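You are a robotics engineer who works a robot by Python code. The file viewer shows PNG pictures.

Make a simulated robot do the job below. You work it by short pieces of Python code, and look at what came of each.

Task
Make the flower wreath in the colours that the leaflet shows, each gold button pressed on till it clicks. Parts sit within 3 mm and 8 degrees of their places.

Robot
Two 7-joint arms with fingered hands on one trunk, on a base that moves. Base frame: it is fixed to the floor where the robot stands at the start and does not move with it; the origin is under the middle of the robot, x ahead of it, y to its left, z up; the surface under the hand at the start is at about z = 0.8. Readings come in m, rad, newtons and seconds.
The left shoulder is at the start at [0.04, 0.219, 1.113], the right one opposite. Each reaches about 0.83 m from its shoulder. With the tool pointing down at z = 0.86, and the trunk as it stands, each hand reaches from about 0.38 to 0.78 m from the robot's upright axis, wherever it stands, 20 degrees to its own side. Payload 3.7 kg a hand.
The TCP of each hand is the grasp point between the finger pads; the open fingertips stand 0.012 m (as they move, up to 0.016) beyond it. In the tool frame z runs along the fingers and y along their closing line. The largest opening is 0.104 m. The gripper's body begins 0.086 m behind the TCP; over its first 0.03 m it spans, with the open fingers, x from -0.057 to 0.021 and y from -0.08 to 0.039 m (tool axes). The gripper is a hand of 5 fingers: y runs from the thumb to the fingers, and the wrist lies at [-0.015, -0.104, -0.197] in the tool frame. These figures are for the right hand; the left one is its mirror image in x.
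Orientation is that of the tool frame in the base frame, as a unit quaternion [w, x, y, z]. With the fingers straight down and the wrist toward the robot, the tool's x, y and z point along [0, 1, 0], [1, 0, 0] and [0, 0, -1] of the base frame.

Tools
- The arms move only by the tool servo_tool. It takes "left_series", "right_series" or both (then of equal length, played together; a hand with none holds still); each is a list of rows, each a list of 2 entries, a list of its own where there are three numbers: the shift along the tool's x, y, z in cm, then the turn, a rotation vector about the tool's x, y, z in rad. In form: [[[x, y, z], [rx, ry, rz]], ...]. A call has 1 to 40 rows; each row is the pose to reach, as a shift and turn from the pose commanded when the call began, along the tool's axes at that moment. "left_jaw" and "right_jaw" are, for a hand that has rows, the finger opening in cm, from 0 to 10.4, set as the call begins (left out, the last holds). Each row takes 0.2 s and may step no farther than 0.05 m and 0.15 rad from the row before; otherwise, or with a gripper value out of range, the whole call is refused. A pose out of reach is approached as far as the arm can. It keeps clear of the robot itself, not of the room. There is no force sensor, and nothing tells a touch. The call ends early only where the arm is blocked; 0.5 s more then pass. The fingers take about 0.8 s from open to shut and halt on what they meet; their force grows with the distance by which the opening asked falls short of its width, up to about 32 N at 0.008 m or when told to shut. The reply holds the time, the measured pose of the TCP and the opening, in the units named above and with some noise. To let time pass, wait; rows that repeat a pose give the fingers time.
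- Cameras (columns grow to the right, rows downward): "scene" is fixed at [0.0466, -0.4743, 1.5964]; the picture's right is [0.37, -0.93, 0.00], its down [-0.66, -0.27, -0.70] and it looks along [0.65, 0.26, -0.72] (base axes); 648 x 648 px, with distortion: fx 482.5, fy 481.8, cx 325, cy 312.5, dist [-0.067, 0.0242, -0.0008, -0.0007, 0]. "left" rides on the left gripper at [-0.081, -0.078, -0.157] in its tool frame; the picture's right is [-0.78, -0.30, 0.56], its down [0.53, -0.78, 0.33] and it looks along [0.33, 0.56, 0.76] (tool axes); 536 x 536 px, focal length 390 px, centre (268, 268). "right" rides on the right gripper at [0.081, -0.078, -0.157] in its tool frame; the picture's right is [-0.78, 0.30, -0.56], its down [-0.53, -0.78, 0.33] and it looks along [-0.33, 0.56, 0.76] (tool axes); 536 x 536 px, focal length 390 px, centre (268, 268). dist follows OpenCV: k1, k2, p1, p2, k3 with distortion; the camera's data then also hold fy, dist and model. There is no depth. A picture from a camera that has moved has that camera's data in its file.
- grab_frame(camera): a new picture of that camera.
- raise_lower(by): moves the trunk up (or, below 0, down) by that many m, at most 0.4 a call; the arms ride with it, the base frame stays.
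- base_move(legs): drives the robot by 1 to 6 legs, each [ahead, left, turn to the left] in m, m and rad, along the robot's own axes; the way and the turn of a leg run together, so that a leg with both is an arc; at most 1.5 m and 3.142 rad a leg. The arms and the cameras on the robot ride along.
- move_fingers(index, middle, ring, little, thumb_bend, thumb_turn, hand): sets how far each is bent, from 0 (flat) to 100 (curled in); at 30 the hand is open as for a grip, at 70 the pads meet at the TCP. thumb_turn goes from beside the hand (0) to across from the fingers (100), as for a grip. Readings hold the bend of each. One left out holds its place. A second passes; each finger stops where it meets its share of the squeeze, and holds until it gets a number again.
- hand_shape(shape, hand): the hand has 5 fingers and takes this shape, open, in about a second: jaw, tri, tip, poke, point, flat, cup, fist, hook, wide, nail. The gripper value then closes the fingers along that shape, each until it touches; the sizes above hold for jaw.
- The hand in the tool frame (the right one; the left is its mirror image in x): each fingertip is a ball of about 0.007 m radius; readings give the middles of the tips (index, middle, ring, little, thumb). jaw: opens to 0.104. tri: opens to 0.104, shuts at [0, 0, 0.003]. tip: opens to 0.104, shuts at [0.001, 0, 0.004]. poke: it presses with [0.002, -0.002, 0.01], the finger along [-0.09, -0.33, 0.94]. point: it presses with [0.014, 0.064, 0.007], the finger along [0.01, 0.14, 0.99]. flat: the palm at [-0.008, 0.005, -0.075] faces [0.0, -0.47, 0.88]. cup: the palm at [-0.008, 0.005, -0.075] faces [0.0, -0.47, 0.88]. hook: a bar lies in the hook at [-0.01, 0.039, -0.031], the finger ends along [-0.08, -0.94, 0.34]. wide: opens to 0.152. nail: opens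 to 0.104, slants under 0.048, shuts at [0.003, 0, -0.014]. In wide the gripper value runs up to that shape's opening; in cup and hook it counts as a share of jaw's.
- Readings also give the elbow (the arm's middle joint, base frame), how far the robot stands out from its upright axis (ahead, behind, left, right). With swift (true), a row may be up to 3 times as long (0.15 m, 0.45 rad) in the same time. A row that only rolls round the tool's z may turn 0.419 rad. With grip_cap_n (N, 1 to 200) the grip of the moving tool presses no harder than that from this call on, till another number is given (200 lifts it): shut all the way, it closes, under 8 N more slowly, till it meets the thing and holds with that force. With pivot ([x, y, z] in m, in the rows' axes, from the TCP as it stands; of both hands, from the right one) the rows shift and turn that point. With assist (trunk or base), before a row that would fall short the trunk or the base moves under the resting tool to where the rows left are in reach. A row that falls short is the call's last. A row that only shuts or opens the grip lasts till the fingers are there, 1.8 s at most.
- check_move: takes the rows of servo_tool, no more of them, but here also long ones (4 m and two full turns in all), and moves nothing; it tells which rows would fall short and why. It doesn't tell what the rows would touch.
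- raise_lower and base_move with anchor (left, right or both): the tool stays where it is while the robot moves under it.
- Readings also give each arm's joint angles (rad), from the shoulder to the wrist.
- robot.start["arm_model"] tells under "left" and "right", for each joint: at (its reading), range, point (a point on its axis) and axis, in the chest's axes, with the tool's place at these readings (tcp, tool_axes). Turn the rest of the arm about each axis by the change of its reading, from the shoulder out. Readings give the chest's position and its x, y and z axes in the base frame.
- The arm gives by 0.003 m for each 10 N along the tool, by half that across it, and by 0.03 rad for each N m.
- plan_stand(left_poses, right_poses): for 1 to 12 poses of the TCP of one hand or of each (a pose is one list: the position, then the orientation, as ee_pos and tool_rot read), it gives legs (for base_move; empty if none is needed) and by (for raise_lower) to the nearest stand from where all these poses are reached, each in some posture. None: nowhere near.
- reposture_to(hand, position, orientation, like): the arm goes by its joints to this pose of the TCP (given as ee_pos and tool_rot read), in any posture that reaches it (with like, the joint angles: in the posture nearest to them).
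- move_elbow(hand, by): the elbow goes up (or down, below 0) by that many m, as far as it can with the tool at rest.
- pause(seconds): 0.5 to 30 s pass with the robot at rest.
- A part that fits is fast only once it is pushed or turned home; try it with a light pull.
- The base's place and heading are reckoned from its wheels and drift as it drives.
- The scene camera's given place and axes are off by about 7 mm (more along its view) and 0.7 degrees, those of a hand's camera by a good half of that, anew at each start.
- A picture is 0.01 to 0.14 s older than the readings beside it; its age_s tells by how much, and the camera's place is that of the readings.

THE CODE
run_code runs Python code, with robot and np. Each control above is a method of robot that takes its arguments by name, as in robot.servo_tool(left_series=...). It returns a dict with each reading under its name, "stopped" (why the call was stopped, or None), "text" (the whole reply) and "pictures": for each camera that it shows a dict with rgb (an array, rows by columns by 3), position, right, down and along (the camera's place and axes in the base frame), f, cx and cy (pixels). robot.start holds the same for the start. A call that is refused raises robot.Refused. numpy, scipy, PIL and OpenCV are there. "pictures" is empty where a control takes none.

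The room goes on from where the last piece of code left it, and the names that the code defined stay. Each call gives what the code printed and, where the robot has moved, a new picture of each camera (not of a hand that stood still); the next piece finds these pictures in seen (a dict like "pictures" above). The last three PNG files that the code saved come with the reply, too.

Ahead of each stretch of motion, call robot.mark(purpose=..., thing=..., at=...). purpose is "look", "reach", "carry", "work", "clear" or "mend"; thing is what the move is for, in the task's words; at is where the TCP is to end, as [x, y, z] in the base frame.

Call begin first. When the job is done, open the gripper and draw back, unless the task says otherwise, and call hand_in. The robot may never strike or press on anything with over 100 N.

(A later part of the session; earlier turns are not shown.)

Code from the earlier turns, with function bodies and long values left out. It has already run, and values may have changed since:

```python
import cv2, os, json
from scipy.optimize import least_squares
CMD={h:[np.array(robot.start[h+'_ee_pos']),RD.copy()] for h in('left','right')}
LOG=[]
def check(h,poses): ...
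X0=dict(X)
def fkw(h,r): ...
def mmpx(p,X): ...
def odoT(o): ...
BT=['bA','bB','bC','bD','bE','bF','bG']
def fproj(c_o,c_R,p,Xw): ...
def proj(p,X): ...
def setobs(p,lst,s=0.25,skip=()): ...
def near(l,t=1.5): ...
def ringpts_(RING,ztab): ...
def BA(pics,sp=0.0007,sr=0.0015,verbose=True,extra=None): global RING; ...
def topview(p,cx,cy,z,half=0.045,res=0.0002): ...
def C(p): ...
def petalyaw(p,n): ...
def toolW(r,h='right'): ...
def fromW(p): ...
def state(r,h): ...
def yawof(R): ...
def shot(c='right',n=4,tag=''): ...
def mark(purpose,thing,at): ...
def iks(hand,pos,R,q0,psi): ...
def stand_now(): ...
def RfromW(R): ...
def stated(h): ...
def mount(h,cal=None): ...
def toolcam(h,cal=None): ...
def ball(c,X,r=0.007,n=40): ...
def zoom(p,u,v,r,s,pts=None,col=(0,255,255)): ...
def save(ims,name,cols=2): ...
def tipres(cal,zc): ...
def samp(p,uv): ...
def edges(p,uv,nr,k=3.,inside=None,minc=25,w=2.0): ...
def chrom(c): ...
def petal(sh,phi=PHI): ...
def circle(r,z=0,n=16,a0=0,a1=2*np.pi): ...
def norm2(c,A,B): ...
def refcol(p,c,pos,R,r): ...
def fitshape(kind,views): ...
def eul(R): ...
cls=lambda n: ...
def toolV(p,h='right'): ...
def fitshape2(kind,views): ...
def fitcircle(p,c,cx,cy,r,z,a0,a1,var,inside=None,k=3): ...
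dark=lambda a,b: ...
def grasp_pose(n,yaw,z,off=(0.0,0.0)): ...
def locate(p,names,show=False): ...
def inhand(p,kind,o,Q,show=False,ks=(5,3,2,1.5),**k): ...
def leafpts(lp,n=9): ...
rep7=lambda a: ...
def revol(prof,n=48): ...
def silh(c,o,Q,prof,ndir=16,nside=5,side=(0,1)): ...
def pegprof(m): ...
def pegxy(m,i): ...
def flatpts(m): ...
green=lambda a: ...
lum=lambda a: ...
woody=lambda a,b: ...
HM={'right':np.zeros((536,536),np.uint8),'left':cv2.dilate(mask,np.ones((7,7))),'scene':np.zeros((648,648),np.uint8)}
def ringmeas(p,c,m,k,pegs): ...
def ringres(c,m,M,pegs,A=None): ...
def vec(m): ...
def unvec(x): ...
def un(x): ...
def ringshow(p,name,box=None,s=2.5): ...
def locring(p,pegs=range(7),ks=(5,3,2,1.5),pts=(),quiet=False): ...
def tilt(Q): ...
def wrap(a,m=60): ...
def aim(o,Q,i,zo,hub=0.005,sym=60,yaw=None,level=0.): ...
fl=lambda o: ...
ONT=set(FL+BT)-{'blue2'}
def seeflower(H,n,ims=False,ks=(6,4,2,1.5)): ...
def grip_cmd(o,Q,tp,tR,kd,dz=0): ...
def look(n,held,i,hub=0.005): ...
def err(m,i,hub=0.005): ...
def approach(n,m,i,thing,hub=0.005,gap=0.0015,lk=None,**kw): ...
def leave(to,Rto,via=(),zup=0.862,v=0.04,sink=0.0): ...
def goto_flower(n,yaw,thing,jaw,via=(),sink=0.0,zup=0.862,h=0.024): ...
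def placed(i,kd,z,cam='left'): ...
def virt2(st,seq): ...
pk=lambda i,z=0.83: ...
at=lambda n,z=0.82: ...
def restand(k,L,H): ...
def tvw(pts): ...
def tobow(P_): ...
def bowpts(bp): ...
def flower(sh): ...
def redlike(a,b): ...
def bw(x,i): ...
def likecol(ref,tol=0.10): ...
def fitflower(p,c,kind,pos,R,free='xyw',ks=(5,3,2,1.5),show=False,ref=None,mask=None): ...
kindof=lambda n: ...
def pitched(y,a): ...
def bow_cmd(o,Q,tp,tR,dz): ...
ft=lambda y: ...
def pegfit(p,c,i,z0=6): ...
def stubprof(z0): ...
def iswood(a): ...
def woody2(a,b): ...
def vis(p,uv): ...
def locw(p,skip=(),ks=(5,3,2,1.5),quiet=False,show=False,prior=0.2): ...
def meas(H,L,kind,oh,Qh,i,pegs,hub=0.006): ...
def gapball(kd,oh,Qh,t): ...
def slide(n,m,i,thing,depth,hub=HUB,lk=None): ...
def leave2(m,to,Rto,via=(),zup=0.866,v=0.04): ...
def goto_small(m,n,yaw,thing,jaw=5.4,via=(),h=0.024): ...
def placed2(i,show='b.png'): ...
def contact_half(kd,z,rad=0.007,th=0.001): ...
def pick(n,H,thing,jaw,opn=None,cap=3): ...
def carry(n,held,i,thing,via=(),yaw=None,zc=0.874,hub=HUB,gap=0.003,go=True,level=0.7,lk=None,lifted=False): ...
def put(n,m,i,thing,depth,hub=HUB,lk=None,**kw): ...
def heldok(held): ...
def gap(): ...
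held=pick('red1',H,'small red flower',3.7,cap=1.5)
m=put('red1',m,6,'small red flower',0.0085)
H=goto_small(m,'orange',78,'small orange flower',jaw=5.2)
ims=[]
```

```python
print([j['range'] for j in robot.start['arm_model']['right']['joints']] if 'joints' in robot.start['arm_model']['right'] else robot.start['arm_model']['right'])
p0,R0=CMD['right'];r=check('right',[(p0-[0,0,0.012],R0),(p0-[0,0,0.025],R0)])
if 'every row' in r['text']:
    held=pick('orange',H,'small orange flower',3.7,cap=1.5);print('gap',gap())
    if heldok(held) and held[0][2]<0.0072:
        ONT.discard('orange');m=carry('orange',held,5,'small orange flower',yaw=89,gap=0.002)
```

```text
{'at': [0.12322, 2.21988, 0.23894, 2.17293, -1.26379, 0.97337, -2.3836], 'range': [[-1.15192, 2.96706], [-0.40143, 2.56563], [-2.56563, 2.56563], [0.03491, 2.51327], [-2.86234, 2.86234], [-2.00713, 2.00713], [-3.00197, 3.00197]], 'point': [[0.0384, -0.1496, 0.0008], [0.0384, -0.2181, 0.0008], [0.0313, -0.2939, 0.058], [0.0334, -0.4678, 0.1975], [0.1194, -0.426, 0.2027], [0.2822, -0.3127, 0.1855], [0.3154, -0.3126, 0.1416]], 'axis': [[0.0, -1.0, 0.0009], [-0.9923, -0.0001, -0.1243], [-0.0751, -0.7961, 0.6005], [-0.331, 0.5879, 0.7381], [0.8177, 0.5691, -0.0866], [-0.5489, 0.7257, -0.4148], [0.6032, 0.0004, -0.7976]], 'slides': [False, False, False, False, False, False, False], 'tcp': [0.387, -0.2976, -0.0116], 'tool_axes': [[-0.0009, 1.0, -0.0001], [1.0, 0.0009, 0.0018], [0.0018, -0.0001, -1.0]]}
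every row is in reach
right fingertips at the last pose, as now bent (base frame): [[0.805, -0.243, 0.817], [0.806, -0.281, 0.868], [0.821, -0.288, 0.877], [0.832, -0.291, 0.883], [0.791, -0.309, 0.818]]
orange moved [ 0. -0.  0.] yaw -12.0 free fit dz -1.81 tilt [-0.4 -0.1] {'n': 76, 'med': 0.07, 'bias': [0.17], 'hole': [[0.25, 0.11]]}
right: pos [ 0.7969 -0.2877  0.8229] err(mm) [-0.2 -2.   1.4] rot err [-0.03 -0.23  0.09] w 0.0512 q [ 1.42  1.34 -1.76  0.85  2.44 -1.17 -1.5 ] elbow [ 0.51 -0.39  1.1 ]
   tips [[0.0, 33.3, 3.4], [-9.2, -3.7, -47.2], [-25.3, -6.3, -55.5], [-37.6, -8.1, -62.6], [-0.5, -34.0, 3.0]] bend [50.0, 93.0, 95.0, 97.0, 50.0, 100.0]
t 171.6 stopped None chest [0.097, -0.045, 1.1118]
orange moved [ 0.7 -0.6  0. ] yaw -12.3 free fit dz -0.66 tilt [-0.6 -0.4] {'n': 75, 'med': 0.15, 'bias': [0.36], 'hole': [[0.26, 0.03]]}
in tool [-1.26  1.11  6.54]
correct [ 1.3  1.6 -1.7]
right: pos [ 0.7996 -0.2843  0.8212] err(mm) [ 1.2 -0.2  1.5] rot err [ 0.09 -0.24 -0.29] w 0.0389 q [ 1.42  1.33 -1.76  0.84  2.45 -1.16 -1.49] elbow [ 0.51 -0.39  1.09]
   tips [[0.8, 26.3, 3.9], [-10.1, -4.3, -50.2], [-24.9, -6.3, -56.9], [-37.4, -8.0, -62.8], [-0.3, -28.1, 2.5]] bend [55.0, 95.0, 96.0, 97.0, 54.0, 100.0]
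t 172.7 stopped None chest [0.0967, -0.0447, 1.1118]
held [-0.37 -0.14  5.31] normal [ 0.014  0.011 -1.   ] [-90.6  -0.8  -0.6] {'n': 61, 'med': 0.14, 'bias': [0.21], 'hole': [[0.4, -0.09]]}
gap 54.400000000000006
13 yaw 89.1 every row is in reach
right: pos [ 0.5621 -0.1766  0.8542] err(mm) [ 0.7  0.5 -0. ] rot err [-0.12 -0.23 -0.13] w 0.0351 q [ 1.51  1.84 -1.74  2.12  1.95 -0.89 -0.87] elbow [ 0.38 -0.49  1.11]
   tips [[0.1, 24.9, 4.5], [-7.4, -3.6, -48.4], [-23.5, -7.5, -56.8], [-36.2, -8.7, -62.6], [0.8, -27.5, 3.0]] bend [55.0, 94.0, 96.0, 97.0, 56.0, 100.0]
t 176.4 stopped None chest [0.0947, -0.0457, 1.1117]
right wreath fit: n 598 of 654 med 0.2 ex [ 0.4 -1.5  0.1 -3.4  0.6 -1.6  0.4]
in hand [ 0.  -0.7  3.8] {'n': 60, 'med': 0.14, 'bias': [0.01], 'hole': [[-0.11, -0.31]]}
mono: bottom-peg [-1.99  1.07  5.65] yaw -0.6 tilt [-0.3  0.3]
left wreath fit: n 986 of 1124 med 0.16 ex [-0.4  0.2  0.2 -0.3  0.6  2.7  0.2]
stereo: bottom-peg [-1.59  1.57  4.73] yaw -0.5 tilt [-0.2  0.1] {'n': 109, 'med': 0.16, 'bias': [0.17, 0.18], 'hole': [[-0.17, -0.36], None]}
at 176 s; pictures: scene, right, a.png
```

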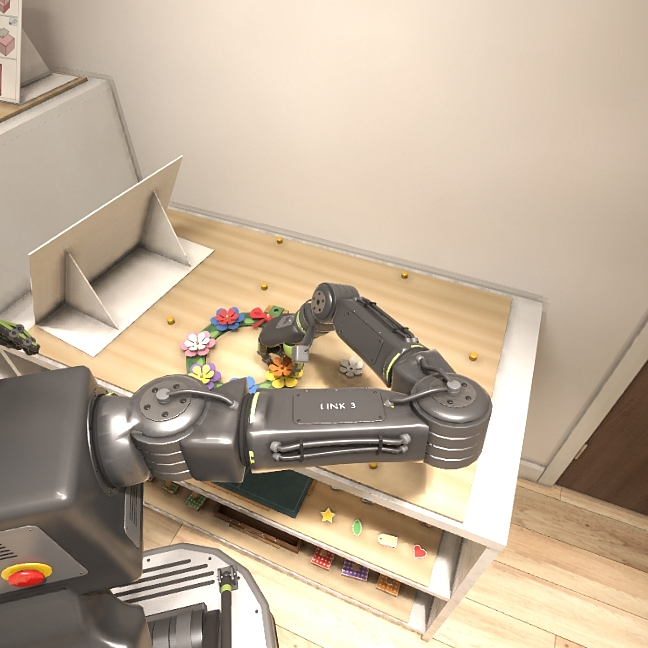

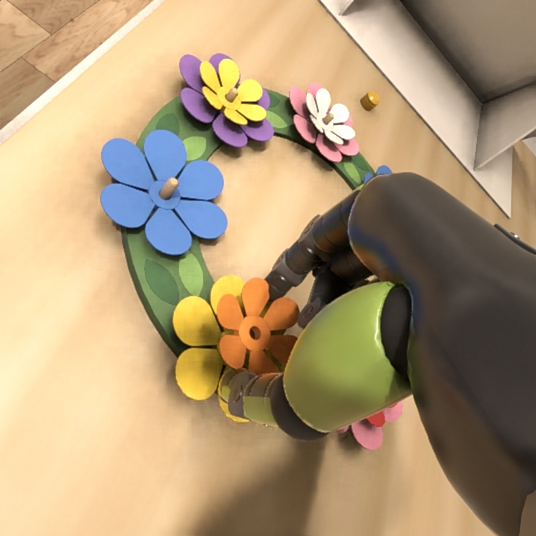

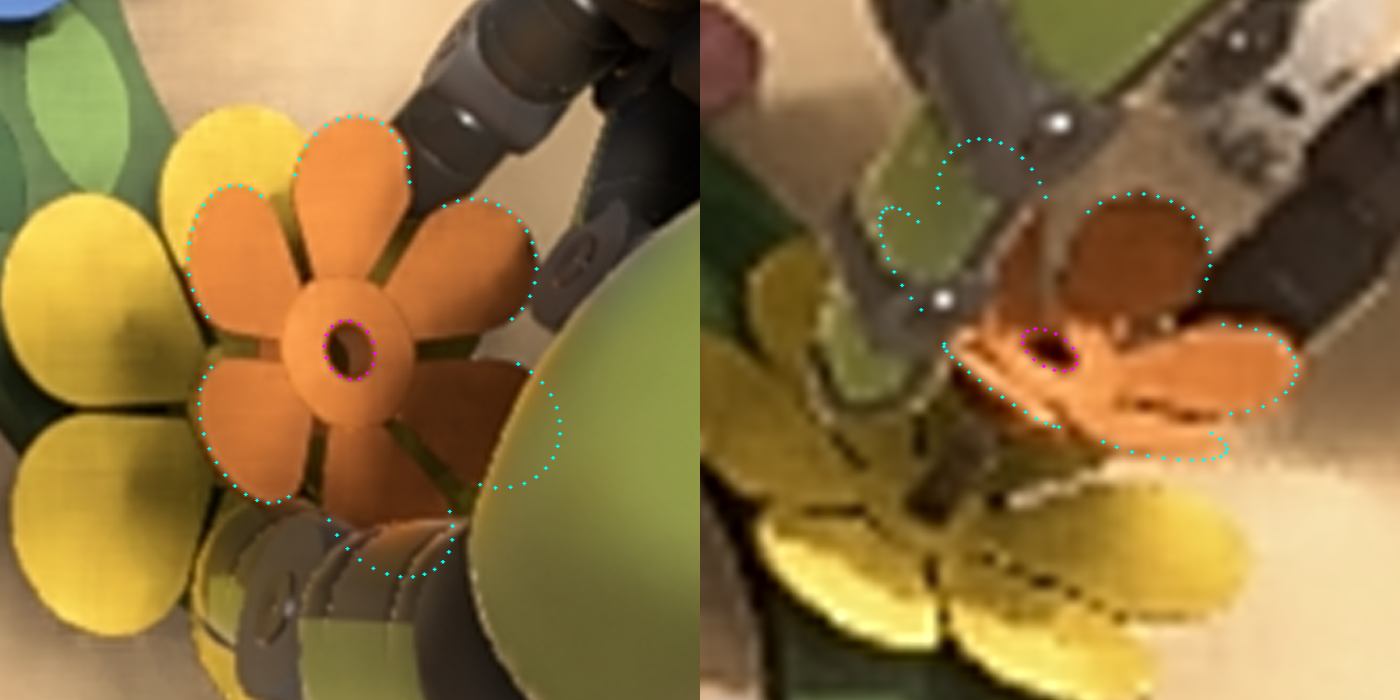

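```python
m=put('orange',m,5,'small orange flower',0.0085)
```

```text
right: pos [ 0.5622 -0.1794  0.8522] err(mm) [-0.8 -0.7  1.2] rot err [-0.11  0.   -0.16] w 0.0351 q [ 1.51  1.84 -1.74  2.1   1.96 -0.89 -0.9 ] elbow [ 0.39 -0.49  1.11]
   tips [[0.1, 24.9, 4.5], [-7.4, -3.6, -48.4], [-23.5, -7.5, -56.8], [-36.2, -8.7, -62.6], [0.8, -27.5, 3.0]] bend [55.0, 94.0, 96.0, 97.0, 56.0, 100.0]
t 177.2 stopped None chest [0.0947, -0.0457, 1.1117]
right wreath fit: n 609 of 673 med 0.21 ex [ 1.1 -1.6 -1.1 -4.3 -0.1  0.   0.4]
in hand [ 0.3 -0.9  3.3] {'n': 59, 'med': 0.17, 'bias': [-0.14], 'hole': [[-0.08, -0.28]]}
mono: bottom-peg [-0.72 -0.87  2.84] yaw 0.0 tilt [-0.   0.4]
left wreath fit: n 985 of 1125 med 0.16 ex [-0.3  0.1  0.1 -0.4  0.4  2.5  0.2]
stereo: bottom-peg [-0.12 -0.17  1.51] yaw 0.0 tilt [-0.   0.1] {'n': 112, 'med': 0.17, 'bias': [0.1, 0.25], 'hole': [[-0.13, -0.37], None]}
right: pos [ 0.5619 -0.1788  0.8406] err(mm) [-1.2 -0.3 -0.4] rot err [-0.11  0.   -0.16] w 0.0345 q [ 1.49  1.83 -1.77  2.1   1.96 -0.86 -0.91] elbow [ 0.39 -0.49  1.11]
   tips [[0.1, 24.9, 4.5], [-7.4, -3.6, -48.4], [-23.5, -7.5, -56.8], [-36.2, -8.7, -62.6], [0.8, -27.5, 3.0]] bend [55.0, 94.0, 96.0, 97.0, 57.0, 100.0]
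t 178.3 stopped None chest [0.0947, -0.0457, 1.1117]
right wreath fit: n 591 of 677 med 0.21 ex [ 0.2 -0.7 -0.9 -3.3  0.4 -0.8  0.4]
in hand [-1.  -0.1  3. ] {'n': 56, 'med': 0.2, 'bias': [-0.04], 'hole': [None]}
mono: bottom-peg [ 0.44  0.49 -7.26] yaw 0.3 tilt [-8.9 -0.4]
left wreath fit: n 968 of 1116 med 0.16 ex [-0.4  0.2  0.2 -0.2  0.4  2.6  0.2]
stereo: bottom-peg [ 0.56  0.03 -6.93] yaw 0.1 tilt [-9.3  1.2] {'n': 104, 'med': 0.19, 'bias': [0.32, 0.04], 'hole': [[-0.45, -0.36], None]}
at 178 s; pictures: scene, right, a.png
```

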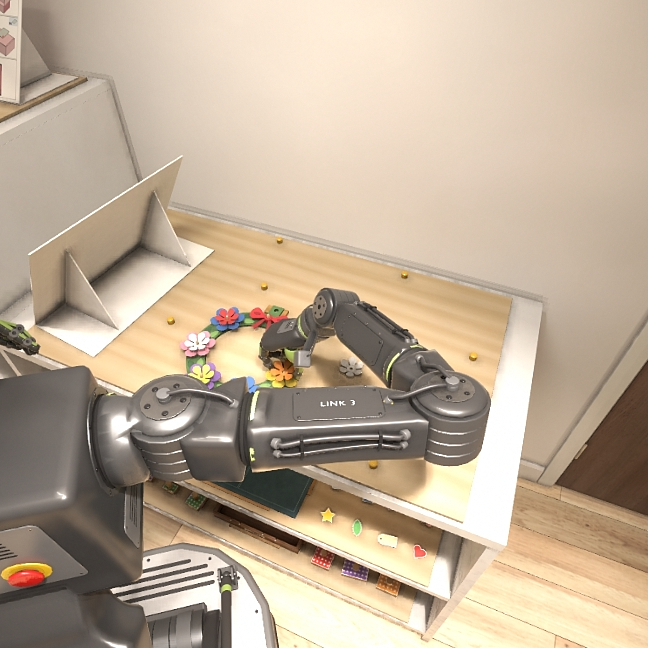

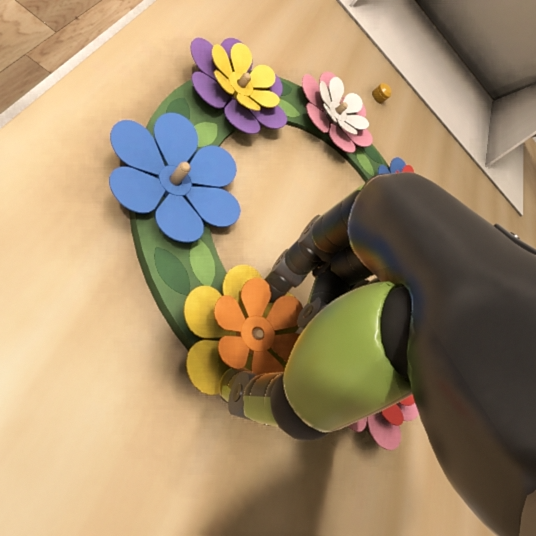

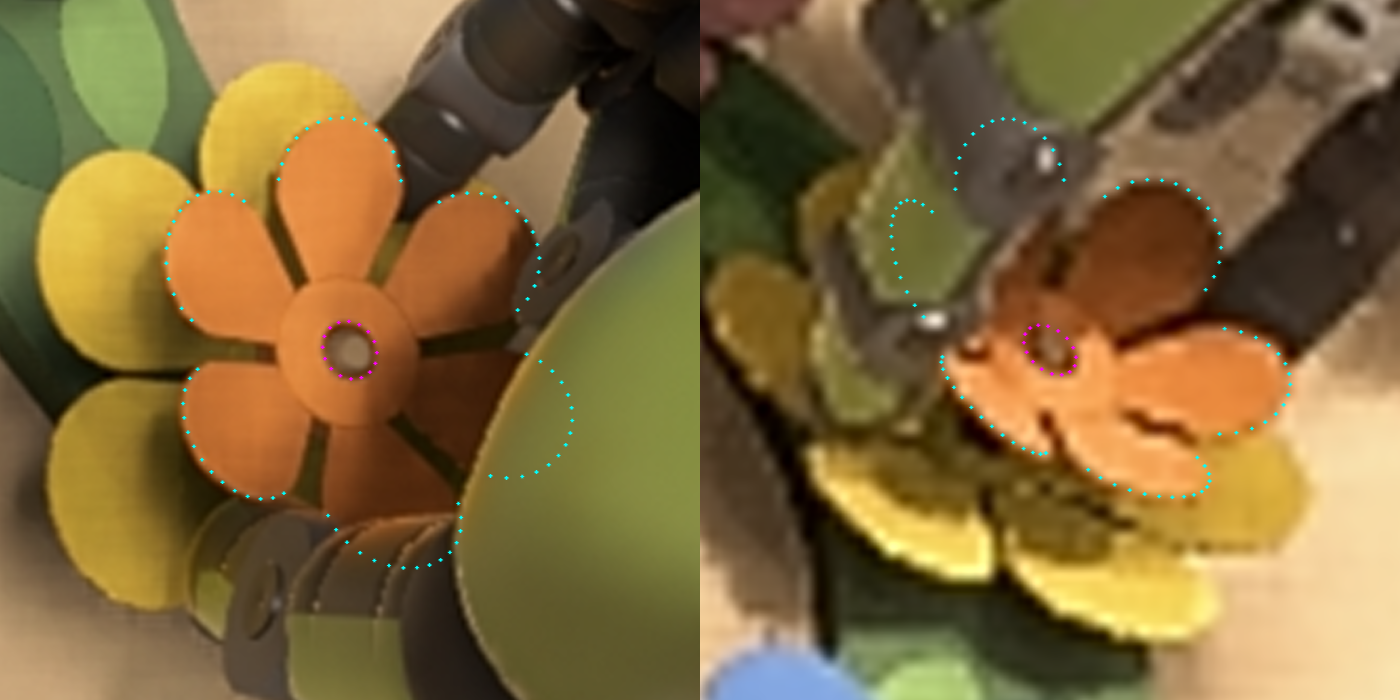

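```python
H=goto_small(m,'white2',95,'small white flower',jaw=5.2)
print(placed2(5))
ims=[];print(seeflower(H,'white2',ims)[0]);save(ims,'a.png',1)
```

```text
9 yaw 99.6 every row is in reach
right: pos [ 0.6328 -0.2917  0.8442] err(mm) [-2.1  2.  -1.1] rot err [ 0.14 -0.33 -0.09] w 0.0494 q [ 1.57  1.79 -1.8   1.58  2.23 -1.24 -1.52] elbow [ 0.4  -0.49  1.11]
   tips [[-0.4, 32.4, 4.3], [-8.6, -4.3, -47.4], [-24.0, -6.9, -54.8], [-35.2, -8.1, -61.7], [-0.9, -32.8, 2.9]] bend [50.0, 93.0, 95.0, 96.0, 52.0, 100.0]
t 180.6 stopped None chest [0.0965, -0.0459, 1.1125]
peg 5 small z 12.0 yaw 0.9 tilt [-0.2 -0.3] {'n': 77, 'med': 0.15, 'bias': [0.23], 'hole': [None]}
   big [0.3 0.2 5.9] yaw -0.2 {'n': 81, 'med': 0.13, 'bias': [0.2], 'hole': [None]}
True
white2 moved [-0.5 -2.1  0. ] yaw 10.1 free fit dz -0.23 tilt [ 0.1 -0.1] {'n': 76, 'med': 0.1, 'bias': [0.32], 'hole': [[0.04, -0.12]]}
True
at 181 s; pictures: scene, right, b.png, a.png
```

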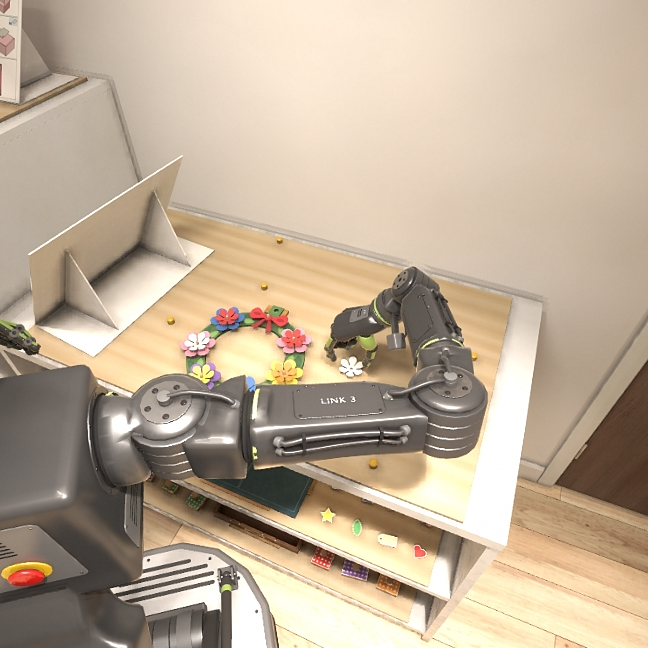

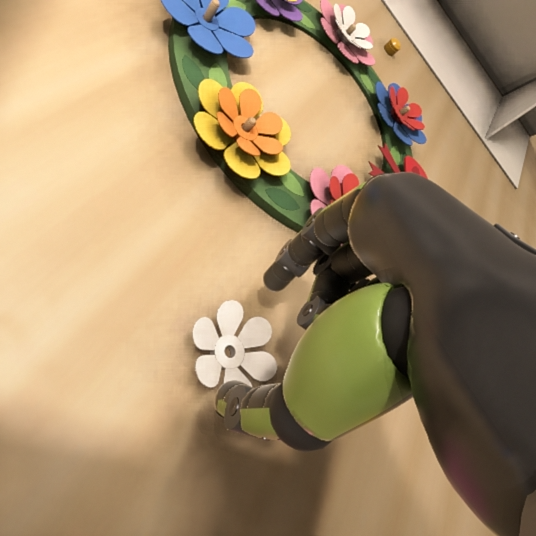

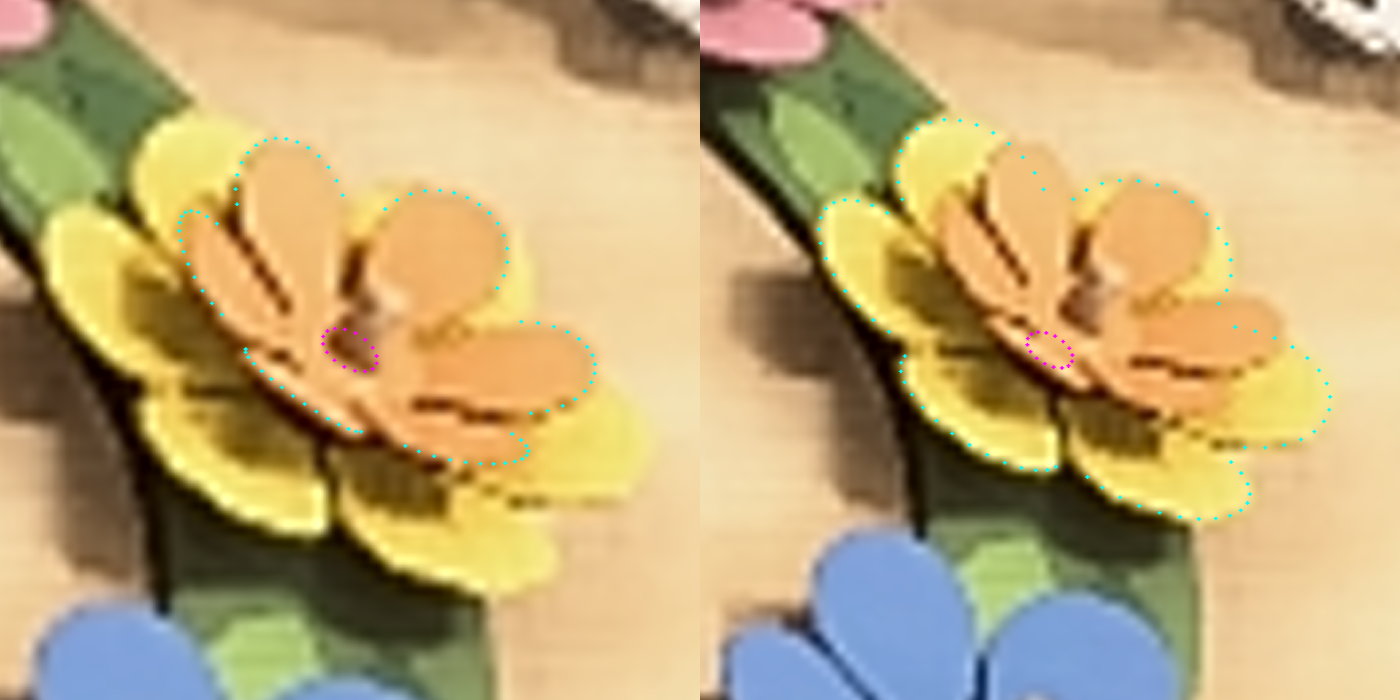

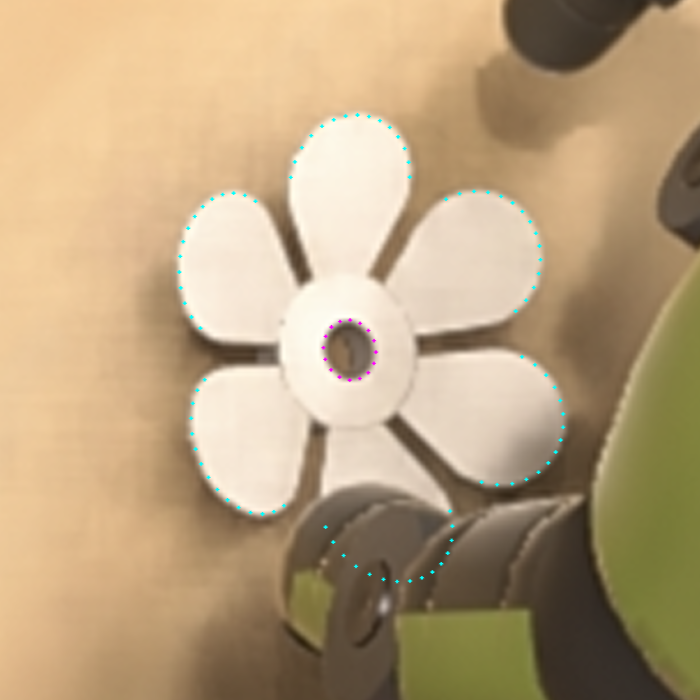

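```python
held=pick('white2',H,'small white flower',3.7,cap=1.5);print('gap',gap())
if heldok(held) and held[0][2]<0.0072:
    ONT.discard('white2');m=carry('white2',held,4,'small white flower',yaw=89,gap=0.002)
```

```text
white2 moved [ 0. -0.  0.] yaw 10.1 free fit dz -0.22 tilt [ 0.1 -0.1] {'n': 76, 'med': 0.11, 'bias': [0.32], 'hole': [[0.04, -0.12]]}
right: pos [ 0.6371 -0.2971  0.8216] err(mm) [ 0.1  0.8 -0. ] rot err [ 0.14 -0.33 -0.15] w 0.0494 q [ 1.55  1.76 -1.86  1.53  2.27 -1.2  -1.6 ] elbow [ 0.41 -0.48  1.11]
   tips [[-0.4, 32.4, 4.3], [-8.6, -4.3, -47.4], [-24.0, -6.9, -54.8], [-35.2, -8.1, -61.7], [-0.9, -32.8, 2.9]] bend [50.0, 93.0, 95.0, 96.0, 52.0, 100.0]
t 181.8 stopped None chest [0.0964, -0.0458, 1.1125]
white2 moved [-0.2 -0.5  0. ] yaw 10.1 free fit dz -1.66 tilt [-0.  -0.5] {'n': 78, 'med': 0.12, 'bias': [0.5], 'hole': [[0.13, -0.32]]}
in tool [0.91 0.53 4.35]
correct [-1.4  1.   0. ]
right: pos [ 0.636  -0.2976  0.8219] err(mm) [ 0.4 -0.7  0.3] rot err [ 0.14 -0.33 -0.26] w 0.0372 q [ 1.55  1.77 -1.86  1.54  2.27 -1.19 -1.6 ] elbow [ 0.4  -0.48  1.11]
   tips [[0.2, 27.1, 4.1], [-7.5, -4.8, -49.0], [-24.0, -6.8, -57.9], [-35.0, -8.1, -63.7], [-0.1, -26.8, 3.0]] bend [54.0, 94.0, 97.0, 98.0, 56.0, 100.0]
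t 182.9 stopped None chest [0.0963, -0.0457, 1.1125]
held [0.37 0.77 4.95] normal [-0.   -0.01 -1.  ] [-90.7   0.    0.6] {'n': 68, 'med': 0.15, 'bias': [0.21], 'hole': [[0.06, -0.32]]}
gap 53.900000000000006
12 yaw 89.2 every row is in reach
right: pos [ 0.4913 -0.1195  0.8524] err(mm) [-1.3  0.2 -1.4] rot err [-0.11  0.    0.11] w 0.0349 q [ 1.44  1.79 -1.71  2.4   1.66 -0.76 -0.46] elbow [ 0.4  -0.48  1.11]
   tips [[0.1, 26.4, 3.8], [-7.5, -4.8, -49.0], [-25.2, -6.4, -57.1], [-36.7, -8.3, -62.7], [-0.1, -26.8, 3.0]] bend [55.0, 94.0, 96.0, 97.0, 57.0, 100.0]
t 185.6 stopped None chest [0.0961, -0.0447, 1.1104]
right wreath fit: n 370 of 416 med 0.19 ex [ 1.2 -1.7 -1.  -4.2 -2.  -0.1  0.3]
in hand [-0.1  1.1  5.5] {'n': 60, 'med': 0.18, 'bias': [0.31], 'hole': [None]}
mono: bottom-peg [-2.15  2.38  2.06] yaw -0.2 tilt [ 0.9 -2. ]
left wreath fit: n 918 of 1091 med 0.17 ex [-0.4  0.2  0.3  0.   0.8  2.4  0.2]
stereo: bottom-peg [-2.4   1.57  3.24] yaw -0.1 tilt [ 0.5 -0.8] {'n': 111, 'med': 0.19, 'bias': [0.35, 0.19], 'hole': [None, [0.02, 0.44]]}
at 186 s; pictures: scene, right, a.png
```

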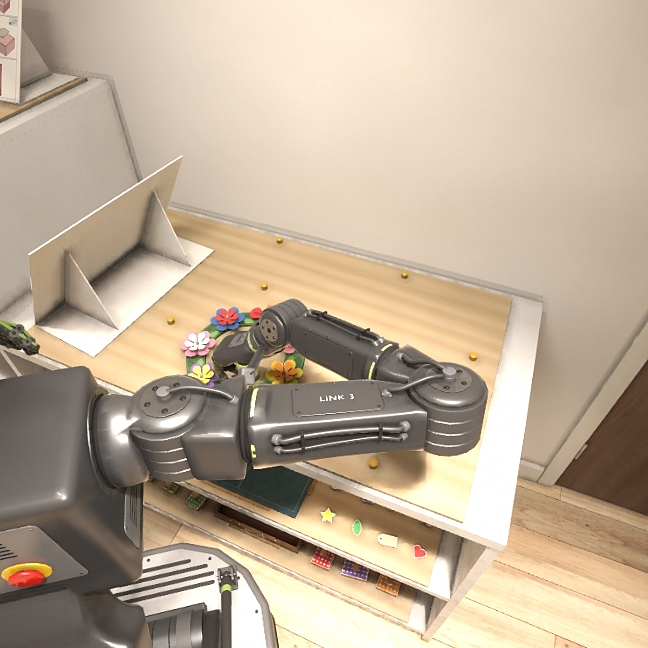

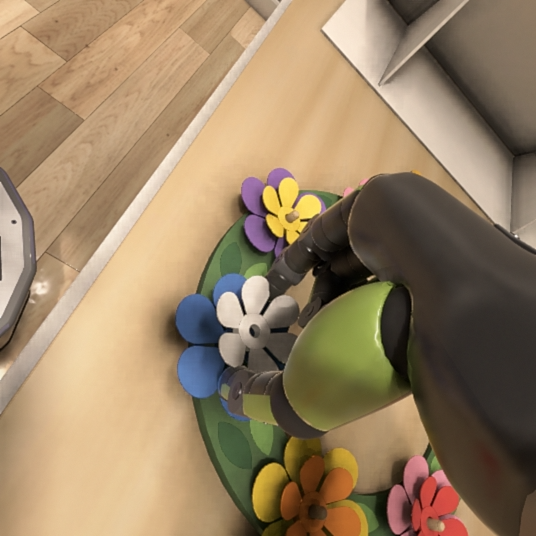

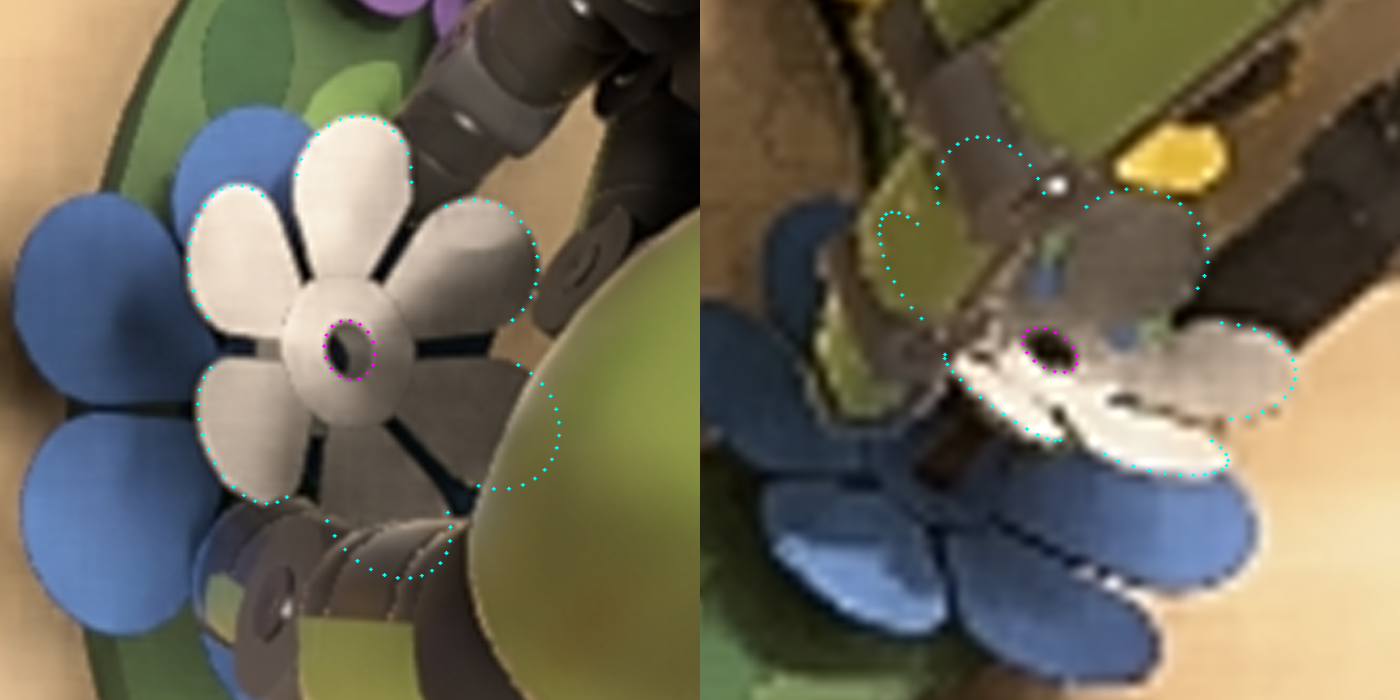

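```python
m=put('white2',m,4,'small white flower',0.0085)
```

```text
right: pos [ 0.4938 -0.1206  0.8522] err(mm) [-1.2  0.6  0.1] rot err [-0.12 -0.11  0.03] w 0.0349 q [ 1.44  1.79 -1.72  2.39  1.67 -0.76 -0.48] elbow [ 0.4  -0.48  1.11]
   tips [[0.1, 26.4, 3.8], [-7.5, -4.8, -49.0], [-25.2, -6.4, -57.1], [-36.7, -8.3, -62.7], [-0.1, -26.8, 3.0]] bend [55.0, 94.0, 96.0, 97.0, 57.0, 100.0]
t 186.2 stopped None chest [0.0961, -0.0447, 1.1104]
right wreath fit: n 376 of 427 med 0.19 ex [ 0.6 -1.8  0.2 -2.7  0.2 -0.7  0.3]
in hand [0.  1.  5.3] {'n': 56, 'med': 0.19, 'bias': [0.26], 'hole': [None]}
mono: bottom-peg [0.85 1.07 1.25] yaw -0.2 tilt [ 0.8 -2.1]
left wreath fit: n 909 of 1088 med 0.18 ex [-0.5  0.1  0.1 -0.3  0.9  2.4  0.2]
stereo: bottom-peg [0.59 0.52 1.97] yaw 0.0 tilt [ 0.9 -1.2] {'n': 108, 'med': 0.22, 'bias': [0.35, 0.29], 'hole': [None, None]}
right: pos [ 0.4963 -0.1215  0.8426] err(mm) [1.9 0.2 1. ] rot err [-0.11  0.    0.03] w 0.0346 q [ 1.41  1.78 -1.74  2.38  1.64 -0.73 -0.48] elbow [ 0.4  -0.48  1.11]
   tips [[0.1, 26.4, 3.8], [-7.5, -4.8, -49.0], [-25.2, -6.4, -57.1], [-36.7, -8.3, -62.7], [-0.1, -26.8, 3.0]] bend [55.0, 94.0, 96.0, 97.0, 57.0, 100.0]
t 187.3 stopped None chest [0.0961, -0.0447, 1.1104]
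right wreath fit: n 334 of 374 med 0.19 ex [ 0.3 -1.2 -0.2 -5.  -2.5  0.   0.4]
in hand [-0.5  1.6  6.3] {'n': 53, 'med': 0.19, 'bias': [0.43], 'hole': [None]}
mono: bottom-peg [ 0.46  1.39 -9.92] yaw 0.1 tilt [ 0.8 -2.3]
left wreath fit: n 914 of 1113 med 0.18 ex [-0.4  0.3  0.3  0.   0.6  2.3  0.2]
stereo: bottom-peg [-0.16  0.12 -7.88] yaw 0.1 tilt [ 0.5 -1.1] {'n': 109, 'med': 0.19, 'bias': [0.41, 0.25], 'hole': [None, [0.28, 0.74]]}
at 187 s; pictures: scene, right, a.png
```

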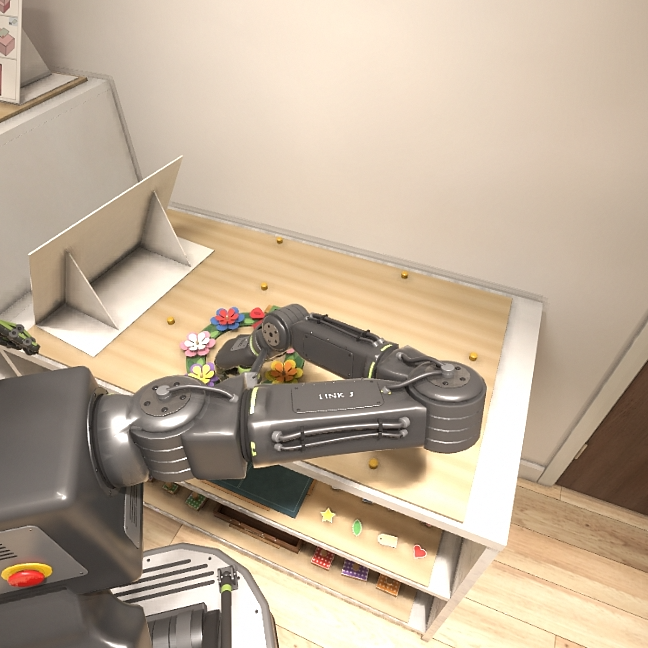

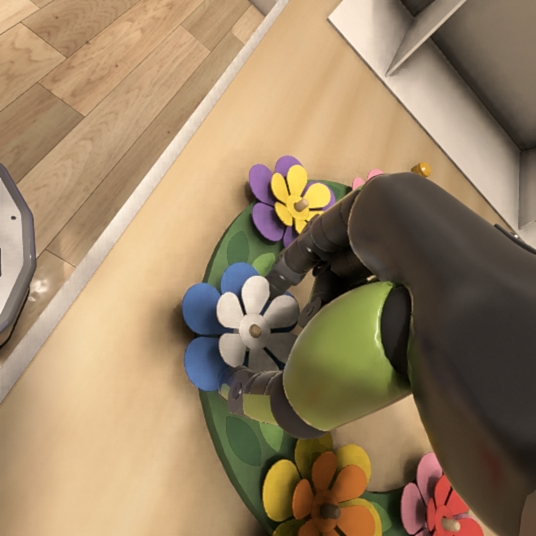

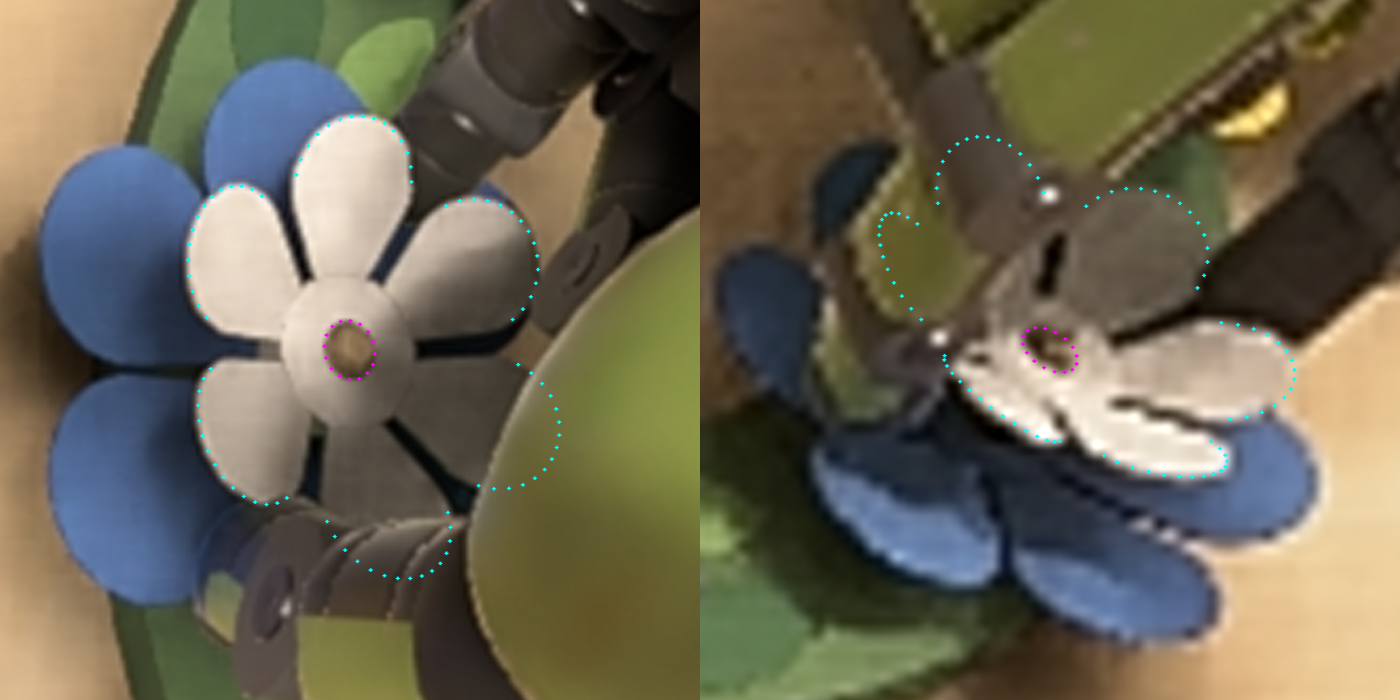

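```python
views=[]
for p in LOG:
    if p['cam']=='right' and 'st' in p and p['tag'].split()[0]!='ctx':
        c=C(p)
        for n in BT:
            u,v=proj(c,X0[n])[0];k=mmpx(c,X0[n])
            if k>1.0 and 25<u<510 and 25<v<510 and HM['right'][int(v),int(u)]==0:
                d=X0[n]-c['position'];views.append((p,n,round(k,2),round(np.degrees(np.arcsin(-d[2]/np.linalg.norm(d))))))
print(X0['bC'],[(p['tag'],n,k,e) for p,n,k,e in views])
sel=sorted(views,key=lambda t:t[3]);sel=[sel[int(j)] for j in np.linspace(0,len(sel)-1,12)]
ims=[]
for p,n,k,e in sel:
    c=C(p);r=15*k;im=zoom(p,*proj(c,X0[n])[0],r,175/r+1e-6);cv2.putText(im,f"{n} {e} {p['tag']}",(4,16),0,.5,(0,0,0),1);ims.append(im)
save(ims,'b.png',4)
```

```text
[0.6151 0.1317 0.8171] [('N1', 'bF', np.float64(1.1), 77), ('tri high', 'bF', np.float64(1.1), 77), ('blue2 hover', 'bF', np.float64(1.36), 48), ('blue2 hover', 'bG', np.float64(1.5), 60), ('blue2 low', 'bF', np.float64(1.62), 40), ('blue2 low', 'bG', np.float64(1.83), 53), ('blue2 down', 'bF', np.float64(1.72), 41), ('blue2 down', 'bG', np.float64(1.96), 54), ('blue2 shut', 'bF', np.float64(1.72), 41), ('blue2 shut', 'bG', np.float64(1.96), 54), ('blue2 lifted', 'bF', np.float64(1.57), 45), ('blue2 lifted', 'bG', np.float64(1.76), 58), ('blue2 down2', 'bF', np.float64(1.84), 41), ('blue2 down2', 'bG', np.float64(2.01), 54), ('blue2 shut2', 'bF', np.float64(1.84), 41), ('blue2 shut2', 'bG', np.float64(2.01), 53), ('blue2 lifted2', 'bF', np.float64(1.66), 46), ('blue2 lifted2', 'bG', np.float64(1.8), 58), ('blue2 down3', 'bF', np.float64(1.84), 40), ('blue2 down3', 'bG', np.float64(2.01), 52), ('blue2 down4', 'bF', np.float64(1.85), 40), ('blue2 down4', 'bG', np.float64(2.02), 52), ('blue2 shut3', 'bF', np.float64(1.84), 40), ('blue2 shut3', 'bG', np.float64(2.02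), 52), ('blue2 lifted3', 'bF', np.float64(1.77), 42), ('blue2 lifted3', 'bG', np.float64(1.93), 54), ('pink2 hover', 'bD', np.float64(1.02), 26), ('pink2 hover', 'bE', np.float64(1.46), 37), ('pink2 down', 'bD', np.float64(1.08), 23), ('pink2 shut', 'bD', np.float64(1.08), 23), ('pink2 over peg', 'bB', np.float64(1.27), 35), ('pink2 over peg', 'bB', np.float64(1.29), 34), ('pink2 over peg', 'bB', np.float64(1.34), 32), ('yellowB hover', 'bD', np.float64(1.38), 40), ('yellowB down', 'bD', np.float64(1.47), 35), ('yellowB shut', 'bD', np.float64(1.48), 35), ('yellowB over peg', 'bB', np.float64(1.08), 28), ('yellowB over peg', 'bB', np.float64(1.09), 27), ('yellowB over peg', 'bB', np.float64(1.13), 25), ('purple over peg', 'bC', np.float64(1.36), 36), ('purple over peg', 'bC', np.float64(1.37), 36), ('purple over peg', 'bC', np.float64(1.43), 33), ('bow turning', 'bB', np.float64(1.4), 39), ('blue1 hover', 'bA', np.float64(1.94), 52), ('blue1 down', 'bA', np.float64(2.21), 48), ('blue1 shut', 'bA', np.float64(2.17), 48), ('blue1 over peg', 'bC', np.float64(2.07), 58), ('blue1 over peg', 'bC', np.float64(2.28), 55), ('pink1 hover', 'bA', np.float64(1.63), 49), ('pink1 down', 'bA', np.float64(1.8), 46), ('pink1 shut', 'bA', np.float64(1.77), 46), ('pink1 over peg', 'bC', np.float64(1.61), 48), ('pink1 over peg', 'bC', np.float64(1.63), 49), ('pink1 over peg', 'bC', np.float64(1.7), 46), ('white1 over peg', 'bC', np.float64(1.66), 53), ('white1 over peg', 'bC', np.float64(1.7), 53), ('white1 over peg', 'bC', np.float64(1.73), 52), ('yellowS hover', 'bC', np.float64(2.27), 71), ('yellowS down', 'bC', np.float64(2.53), 67), ('yellowS shut', 'bC', np.float64(2.53), 67), ('yellowS shut b', 'bC', np.float64(2.53), 67), ('yellowS lifted', 'bC', np.float64(2.4), 68), ('red2 hover',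 'bF', np.float64(2.14), 62), ('red2 down', 'bF', np.float64(2.36), 59), ('red2 shut', 'bF', np.float64(2.37), 59), ('red1 over peg', 'bB', np.float64(1.27), 35), ('red1 over peg', 'bB', np.float64(1.29), 34), ('red1 over peg', 'bB', np.float64(1.31), 33), ('orange hover', 'bB', np.float64(1.16), 28), ('orange hover', 'bD', np.float64(1.48), 35)]
at 187 s; pictures: b.png
```

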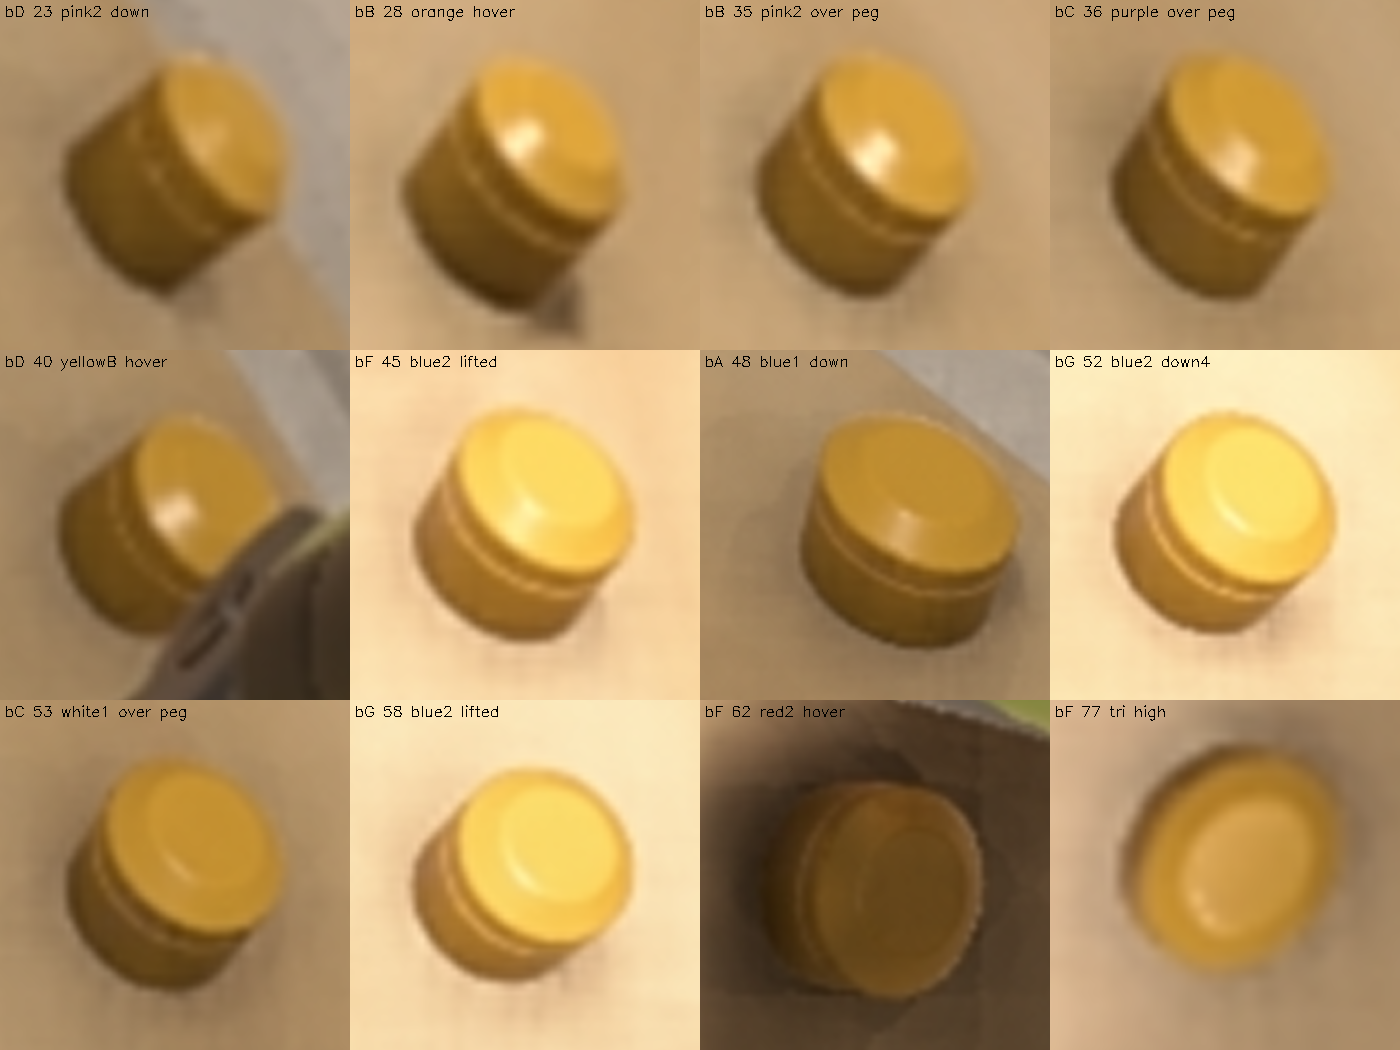

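```python
BS=np.array([8.,10.6,5.,12.6])
def bprof(s): return [(s[0],0),(s[0],s[1]),(s[2],s[3])]
def goldness(a): return 1-a[...,2]/(0.5*(a[...,0]+a[...,1])+4)
def goldin(a,b):
    gr=a[...,1]/(a[...,0]+2);ok=(goldness(a)>0.42)&(gr>0.55)&(gr<0.95)
    return ok*np.maximum(np.clip((goldness(a)-goldness(b)-0.03)/0.1,0,1),0.7*(np.linalg.norm(chrom(a)-chrom(b),axis=-1)>0.08))
def shoulder(a,b): return (goldness(a)>0.42)*(goldness(b)>0.42)*(a.sum(-1)>b.sum(-1)*1.1)
def bmeas(p,c,o,Q,s,k,foot=True):
    pr=bprof(s);W,N,K=silh(c,o,Q,pr,ndir=28,nside=5);Pn=revol(pr);uv=proj(c,o+W@Pn@Q.T)
    off,w=edges(p,uv,N,k,goldin,minc=12,w=1.5);w=np.minimum(w*1.5,1)
    if not foot: w=w*(K>=0)
    # near arc of the shoulder
    n=48;ring=o+Pn[n:2*n]@Q.T;rad=Pn[n:2*n]*[1,1,0]@Q.T;d=c['position']-o;d=d-Q[:,2]*(d@Q[:,2]);cs=(rad@d)/np.linalg.norm(d)/(s[0]/1000);j=np.where(cs>0.35)[0]
    u2=proj(c,ring[j]);t2=proj(c,ring[(j+1)%n])-proj(c,ring[j-1]);n2=np.c_[-t2[:,1],t2[:,0]];n2/=np.linalg.norm(n2,axis=1,keepdims=True);n2*=np.sign(((u2-proj(c,ring.mean(0)))*n2).sum(1))[:,None]
    o2,w2=edges(p,u2,n2,min(k,2.5),shoulder,minc=10,w=1.25);W2=np.eye(len(Pn))[n+j]
    U=np.vstack([uv+off[:,None]*N,u2+o2[:,None]*n2])
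    return np.vstack([W,W2]),U,np.vstack([N,n2]),np.r_[w,np.minimum(w2*1.5,1)],np.r_[np.ones(len(W)),np.zeros(len(j))]
def bres(c,o,Q,s,M,b=0.): return (((proj(c,o+M[0]@revol(bprof(s))@Q.T)-M[1])*M[2]).sum(1)+b*M[4])*M[3]
ZB=0.8114
use=[t for t in views if t[0]['tag'] in('blue2 lifted','blue2 down4','blue1 down','white1 over peg','pink2 over peg','purple over peg','yellowS down','pink1 over peg','blue1 hover','red1 over peg','pink2 down')]
use=list({(t[0]['tag'],t[1]):t for t in use}.values());x=np.r_[BS,0.1,np.zeros(2*len(use))];cs=[C(t[0]) for t in use];I3=np.eye(3)
ob=lambda x,i:np.r_[X0[use[i][1]][:2]+x[5+2*i:7+2*i]/1000,ZB]
for k in(4,3,2,1.5,1.5):
    Ms=[bmeas(t[0],c,ob(x,i),I3,x[:4],k) for i,(t,c) in enumerate(zip(use,cs))]
    s=least_squares(lambda x:np.concatenate([bres(c,ob(x,i),I3,x[:4],M,x[4]) for i,(c,M) in enumerate(zip(cs,Ms))]+[(x[:4]-BS)*(0.3 if k<3 else 3)]),x,loss='cauchy',f_scale=.3 if k<3 else 1,max_nfev=20);x=s.x
print(x[:5].round(2),x[5:].reshape(-1,2).round(1).tolist(),np.median(np.abs(s.fun[s.fun!=0])));ims=[]
for i,(t,c,M) in enumerate(zip(use,cs,Ms)):
    r=15*t[2];uv=proj(c,ob(x,i)+M[0]@revol(bprof(x[:4])));ims.append(zoom(t[0],*proj(c,X0[t[1]])[0],r,175/r+1e-6,[uv[M[3]>0],uv[M[3]==0]]))
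save(ims,'b.png',4)
```

```text
[ 7.77 10.68  5.33 12.78  0.1 ] [[0.0, -0.0], [-0.1, -0.0], [0.2, 0.0], [0.2, 0.1], [0.2, -0.2], [-0.7, 0.0], [-0.2, -0.1], [2.7, -0.4], [1.8, -2.2], [-0.9, -0.5], [-0.1, -0.2], [0.2, -0.8], [-0.7, -0.2]] 0.09710879291751831
at 187 s; pictures: b.png
```

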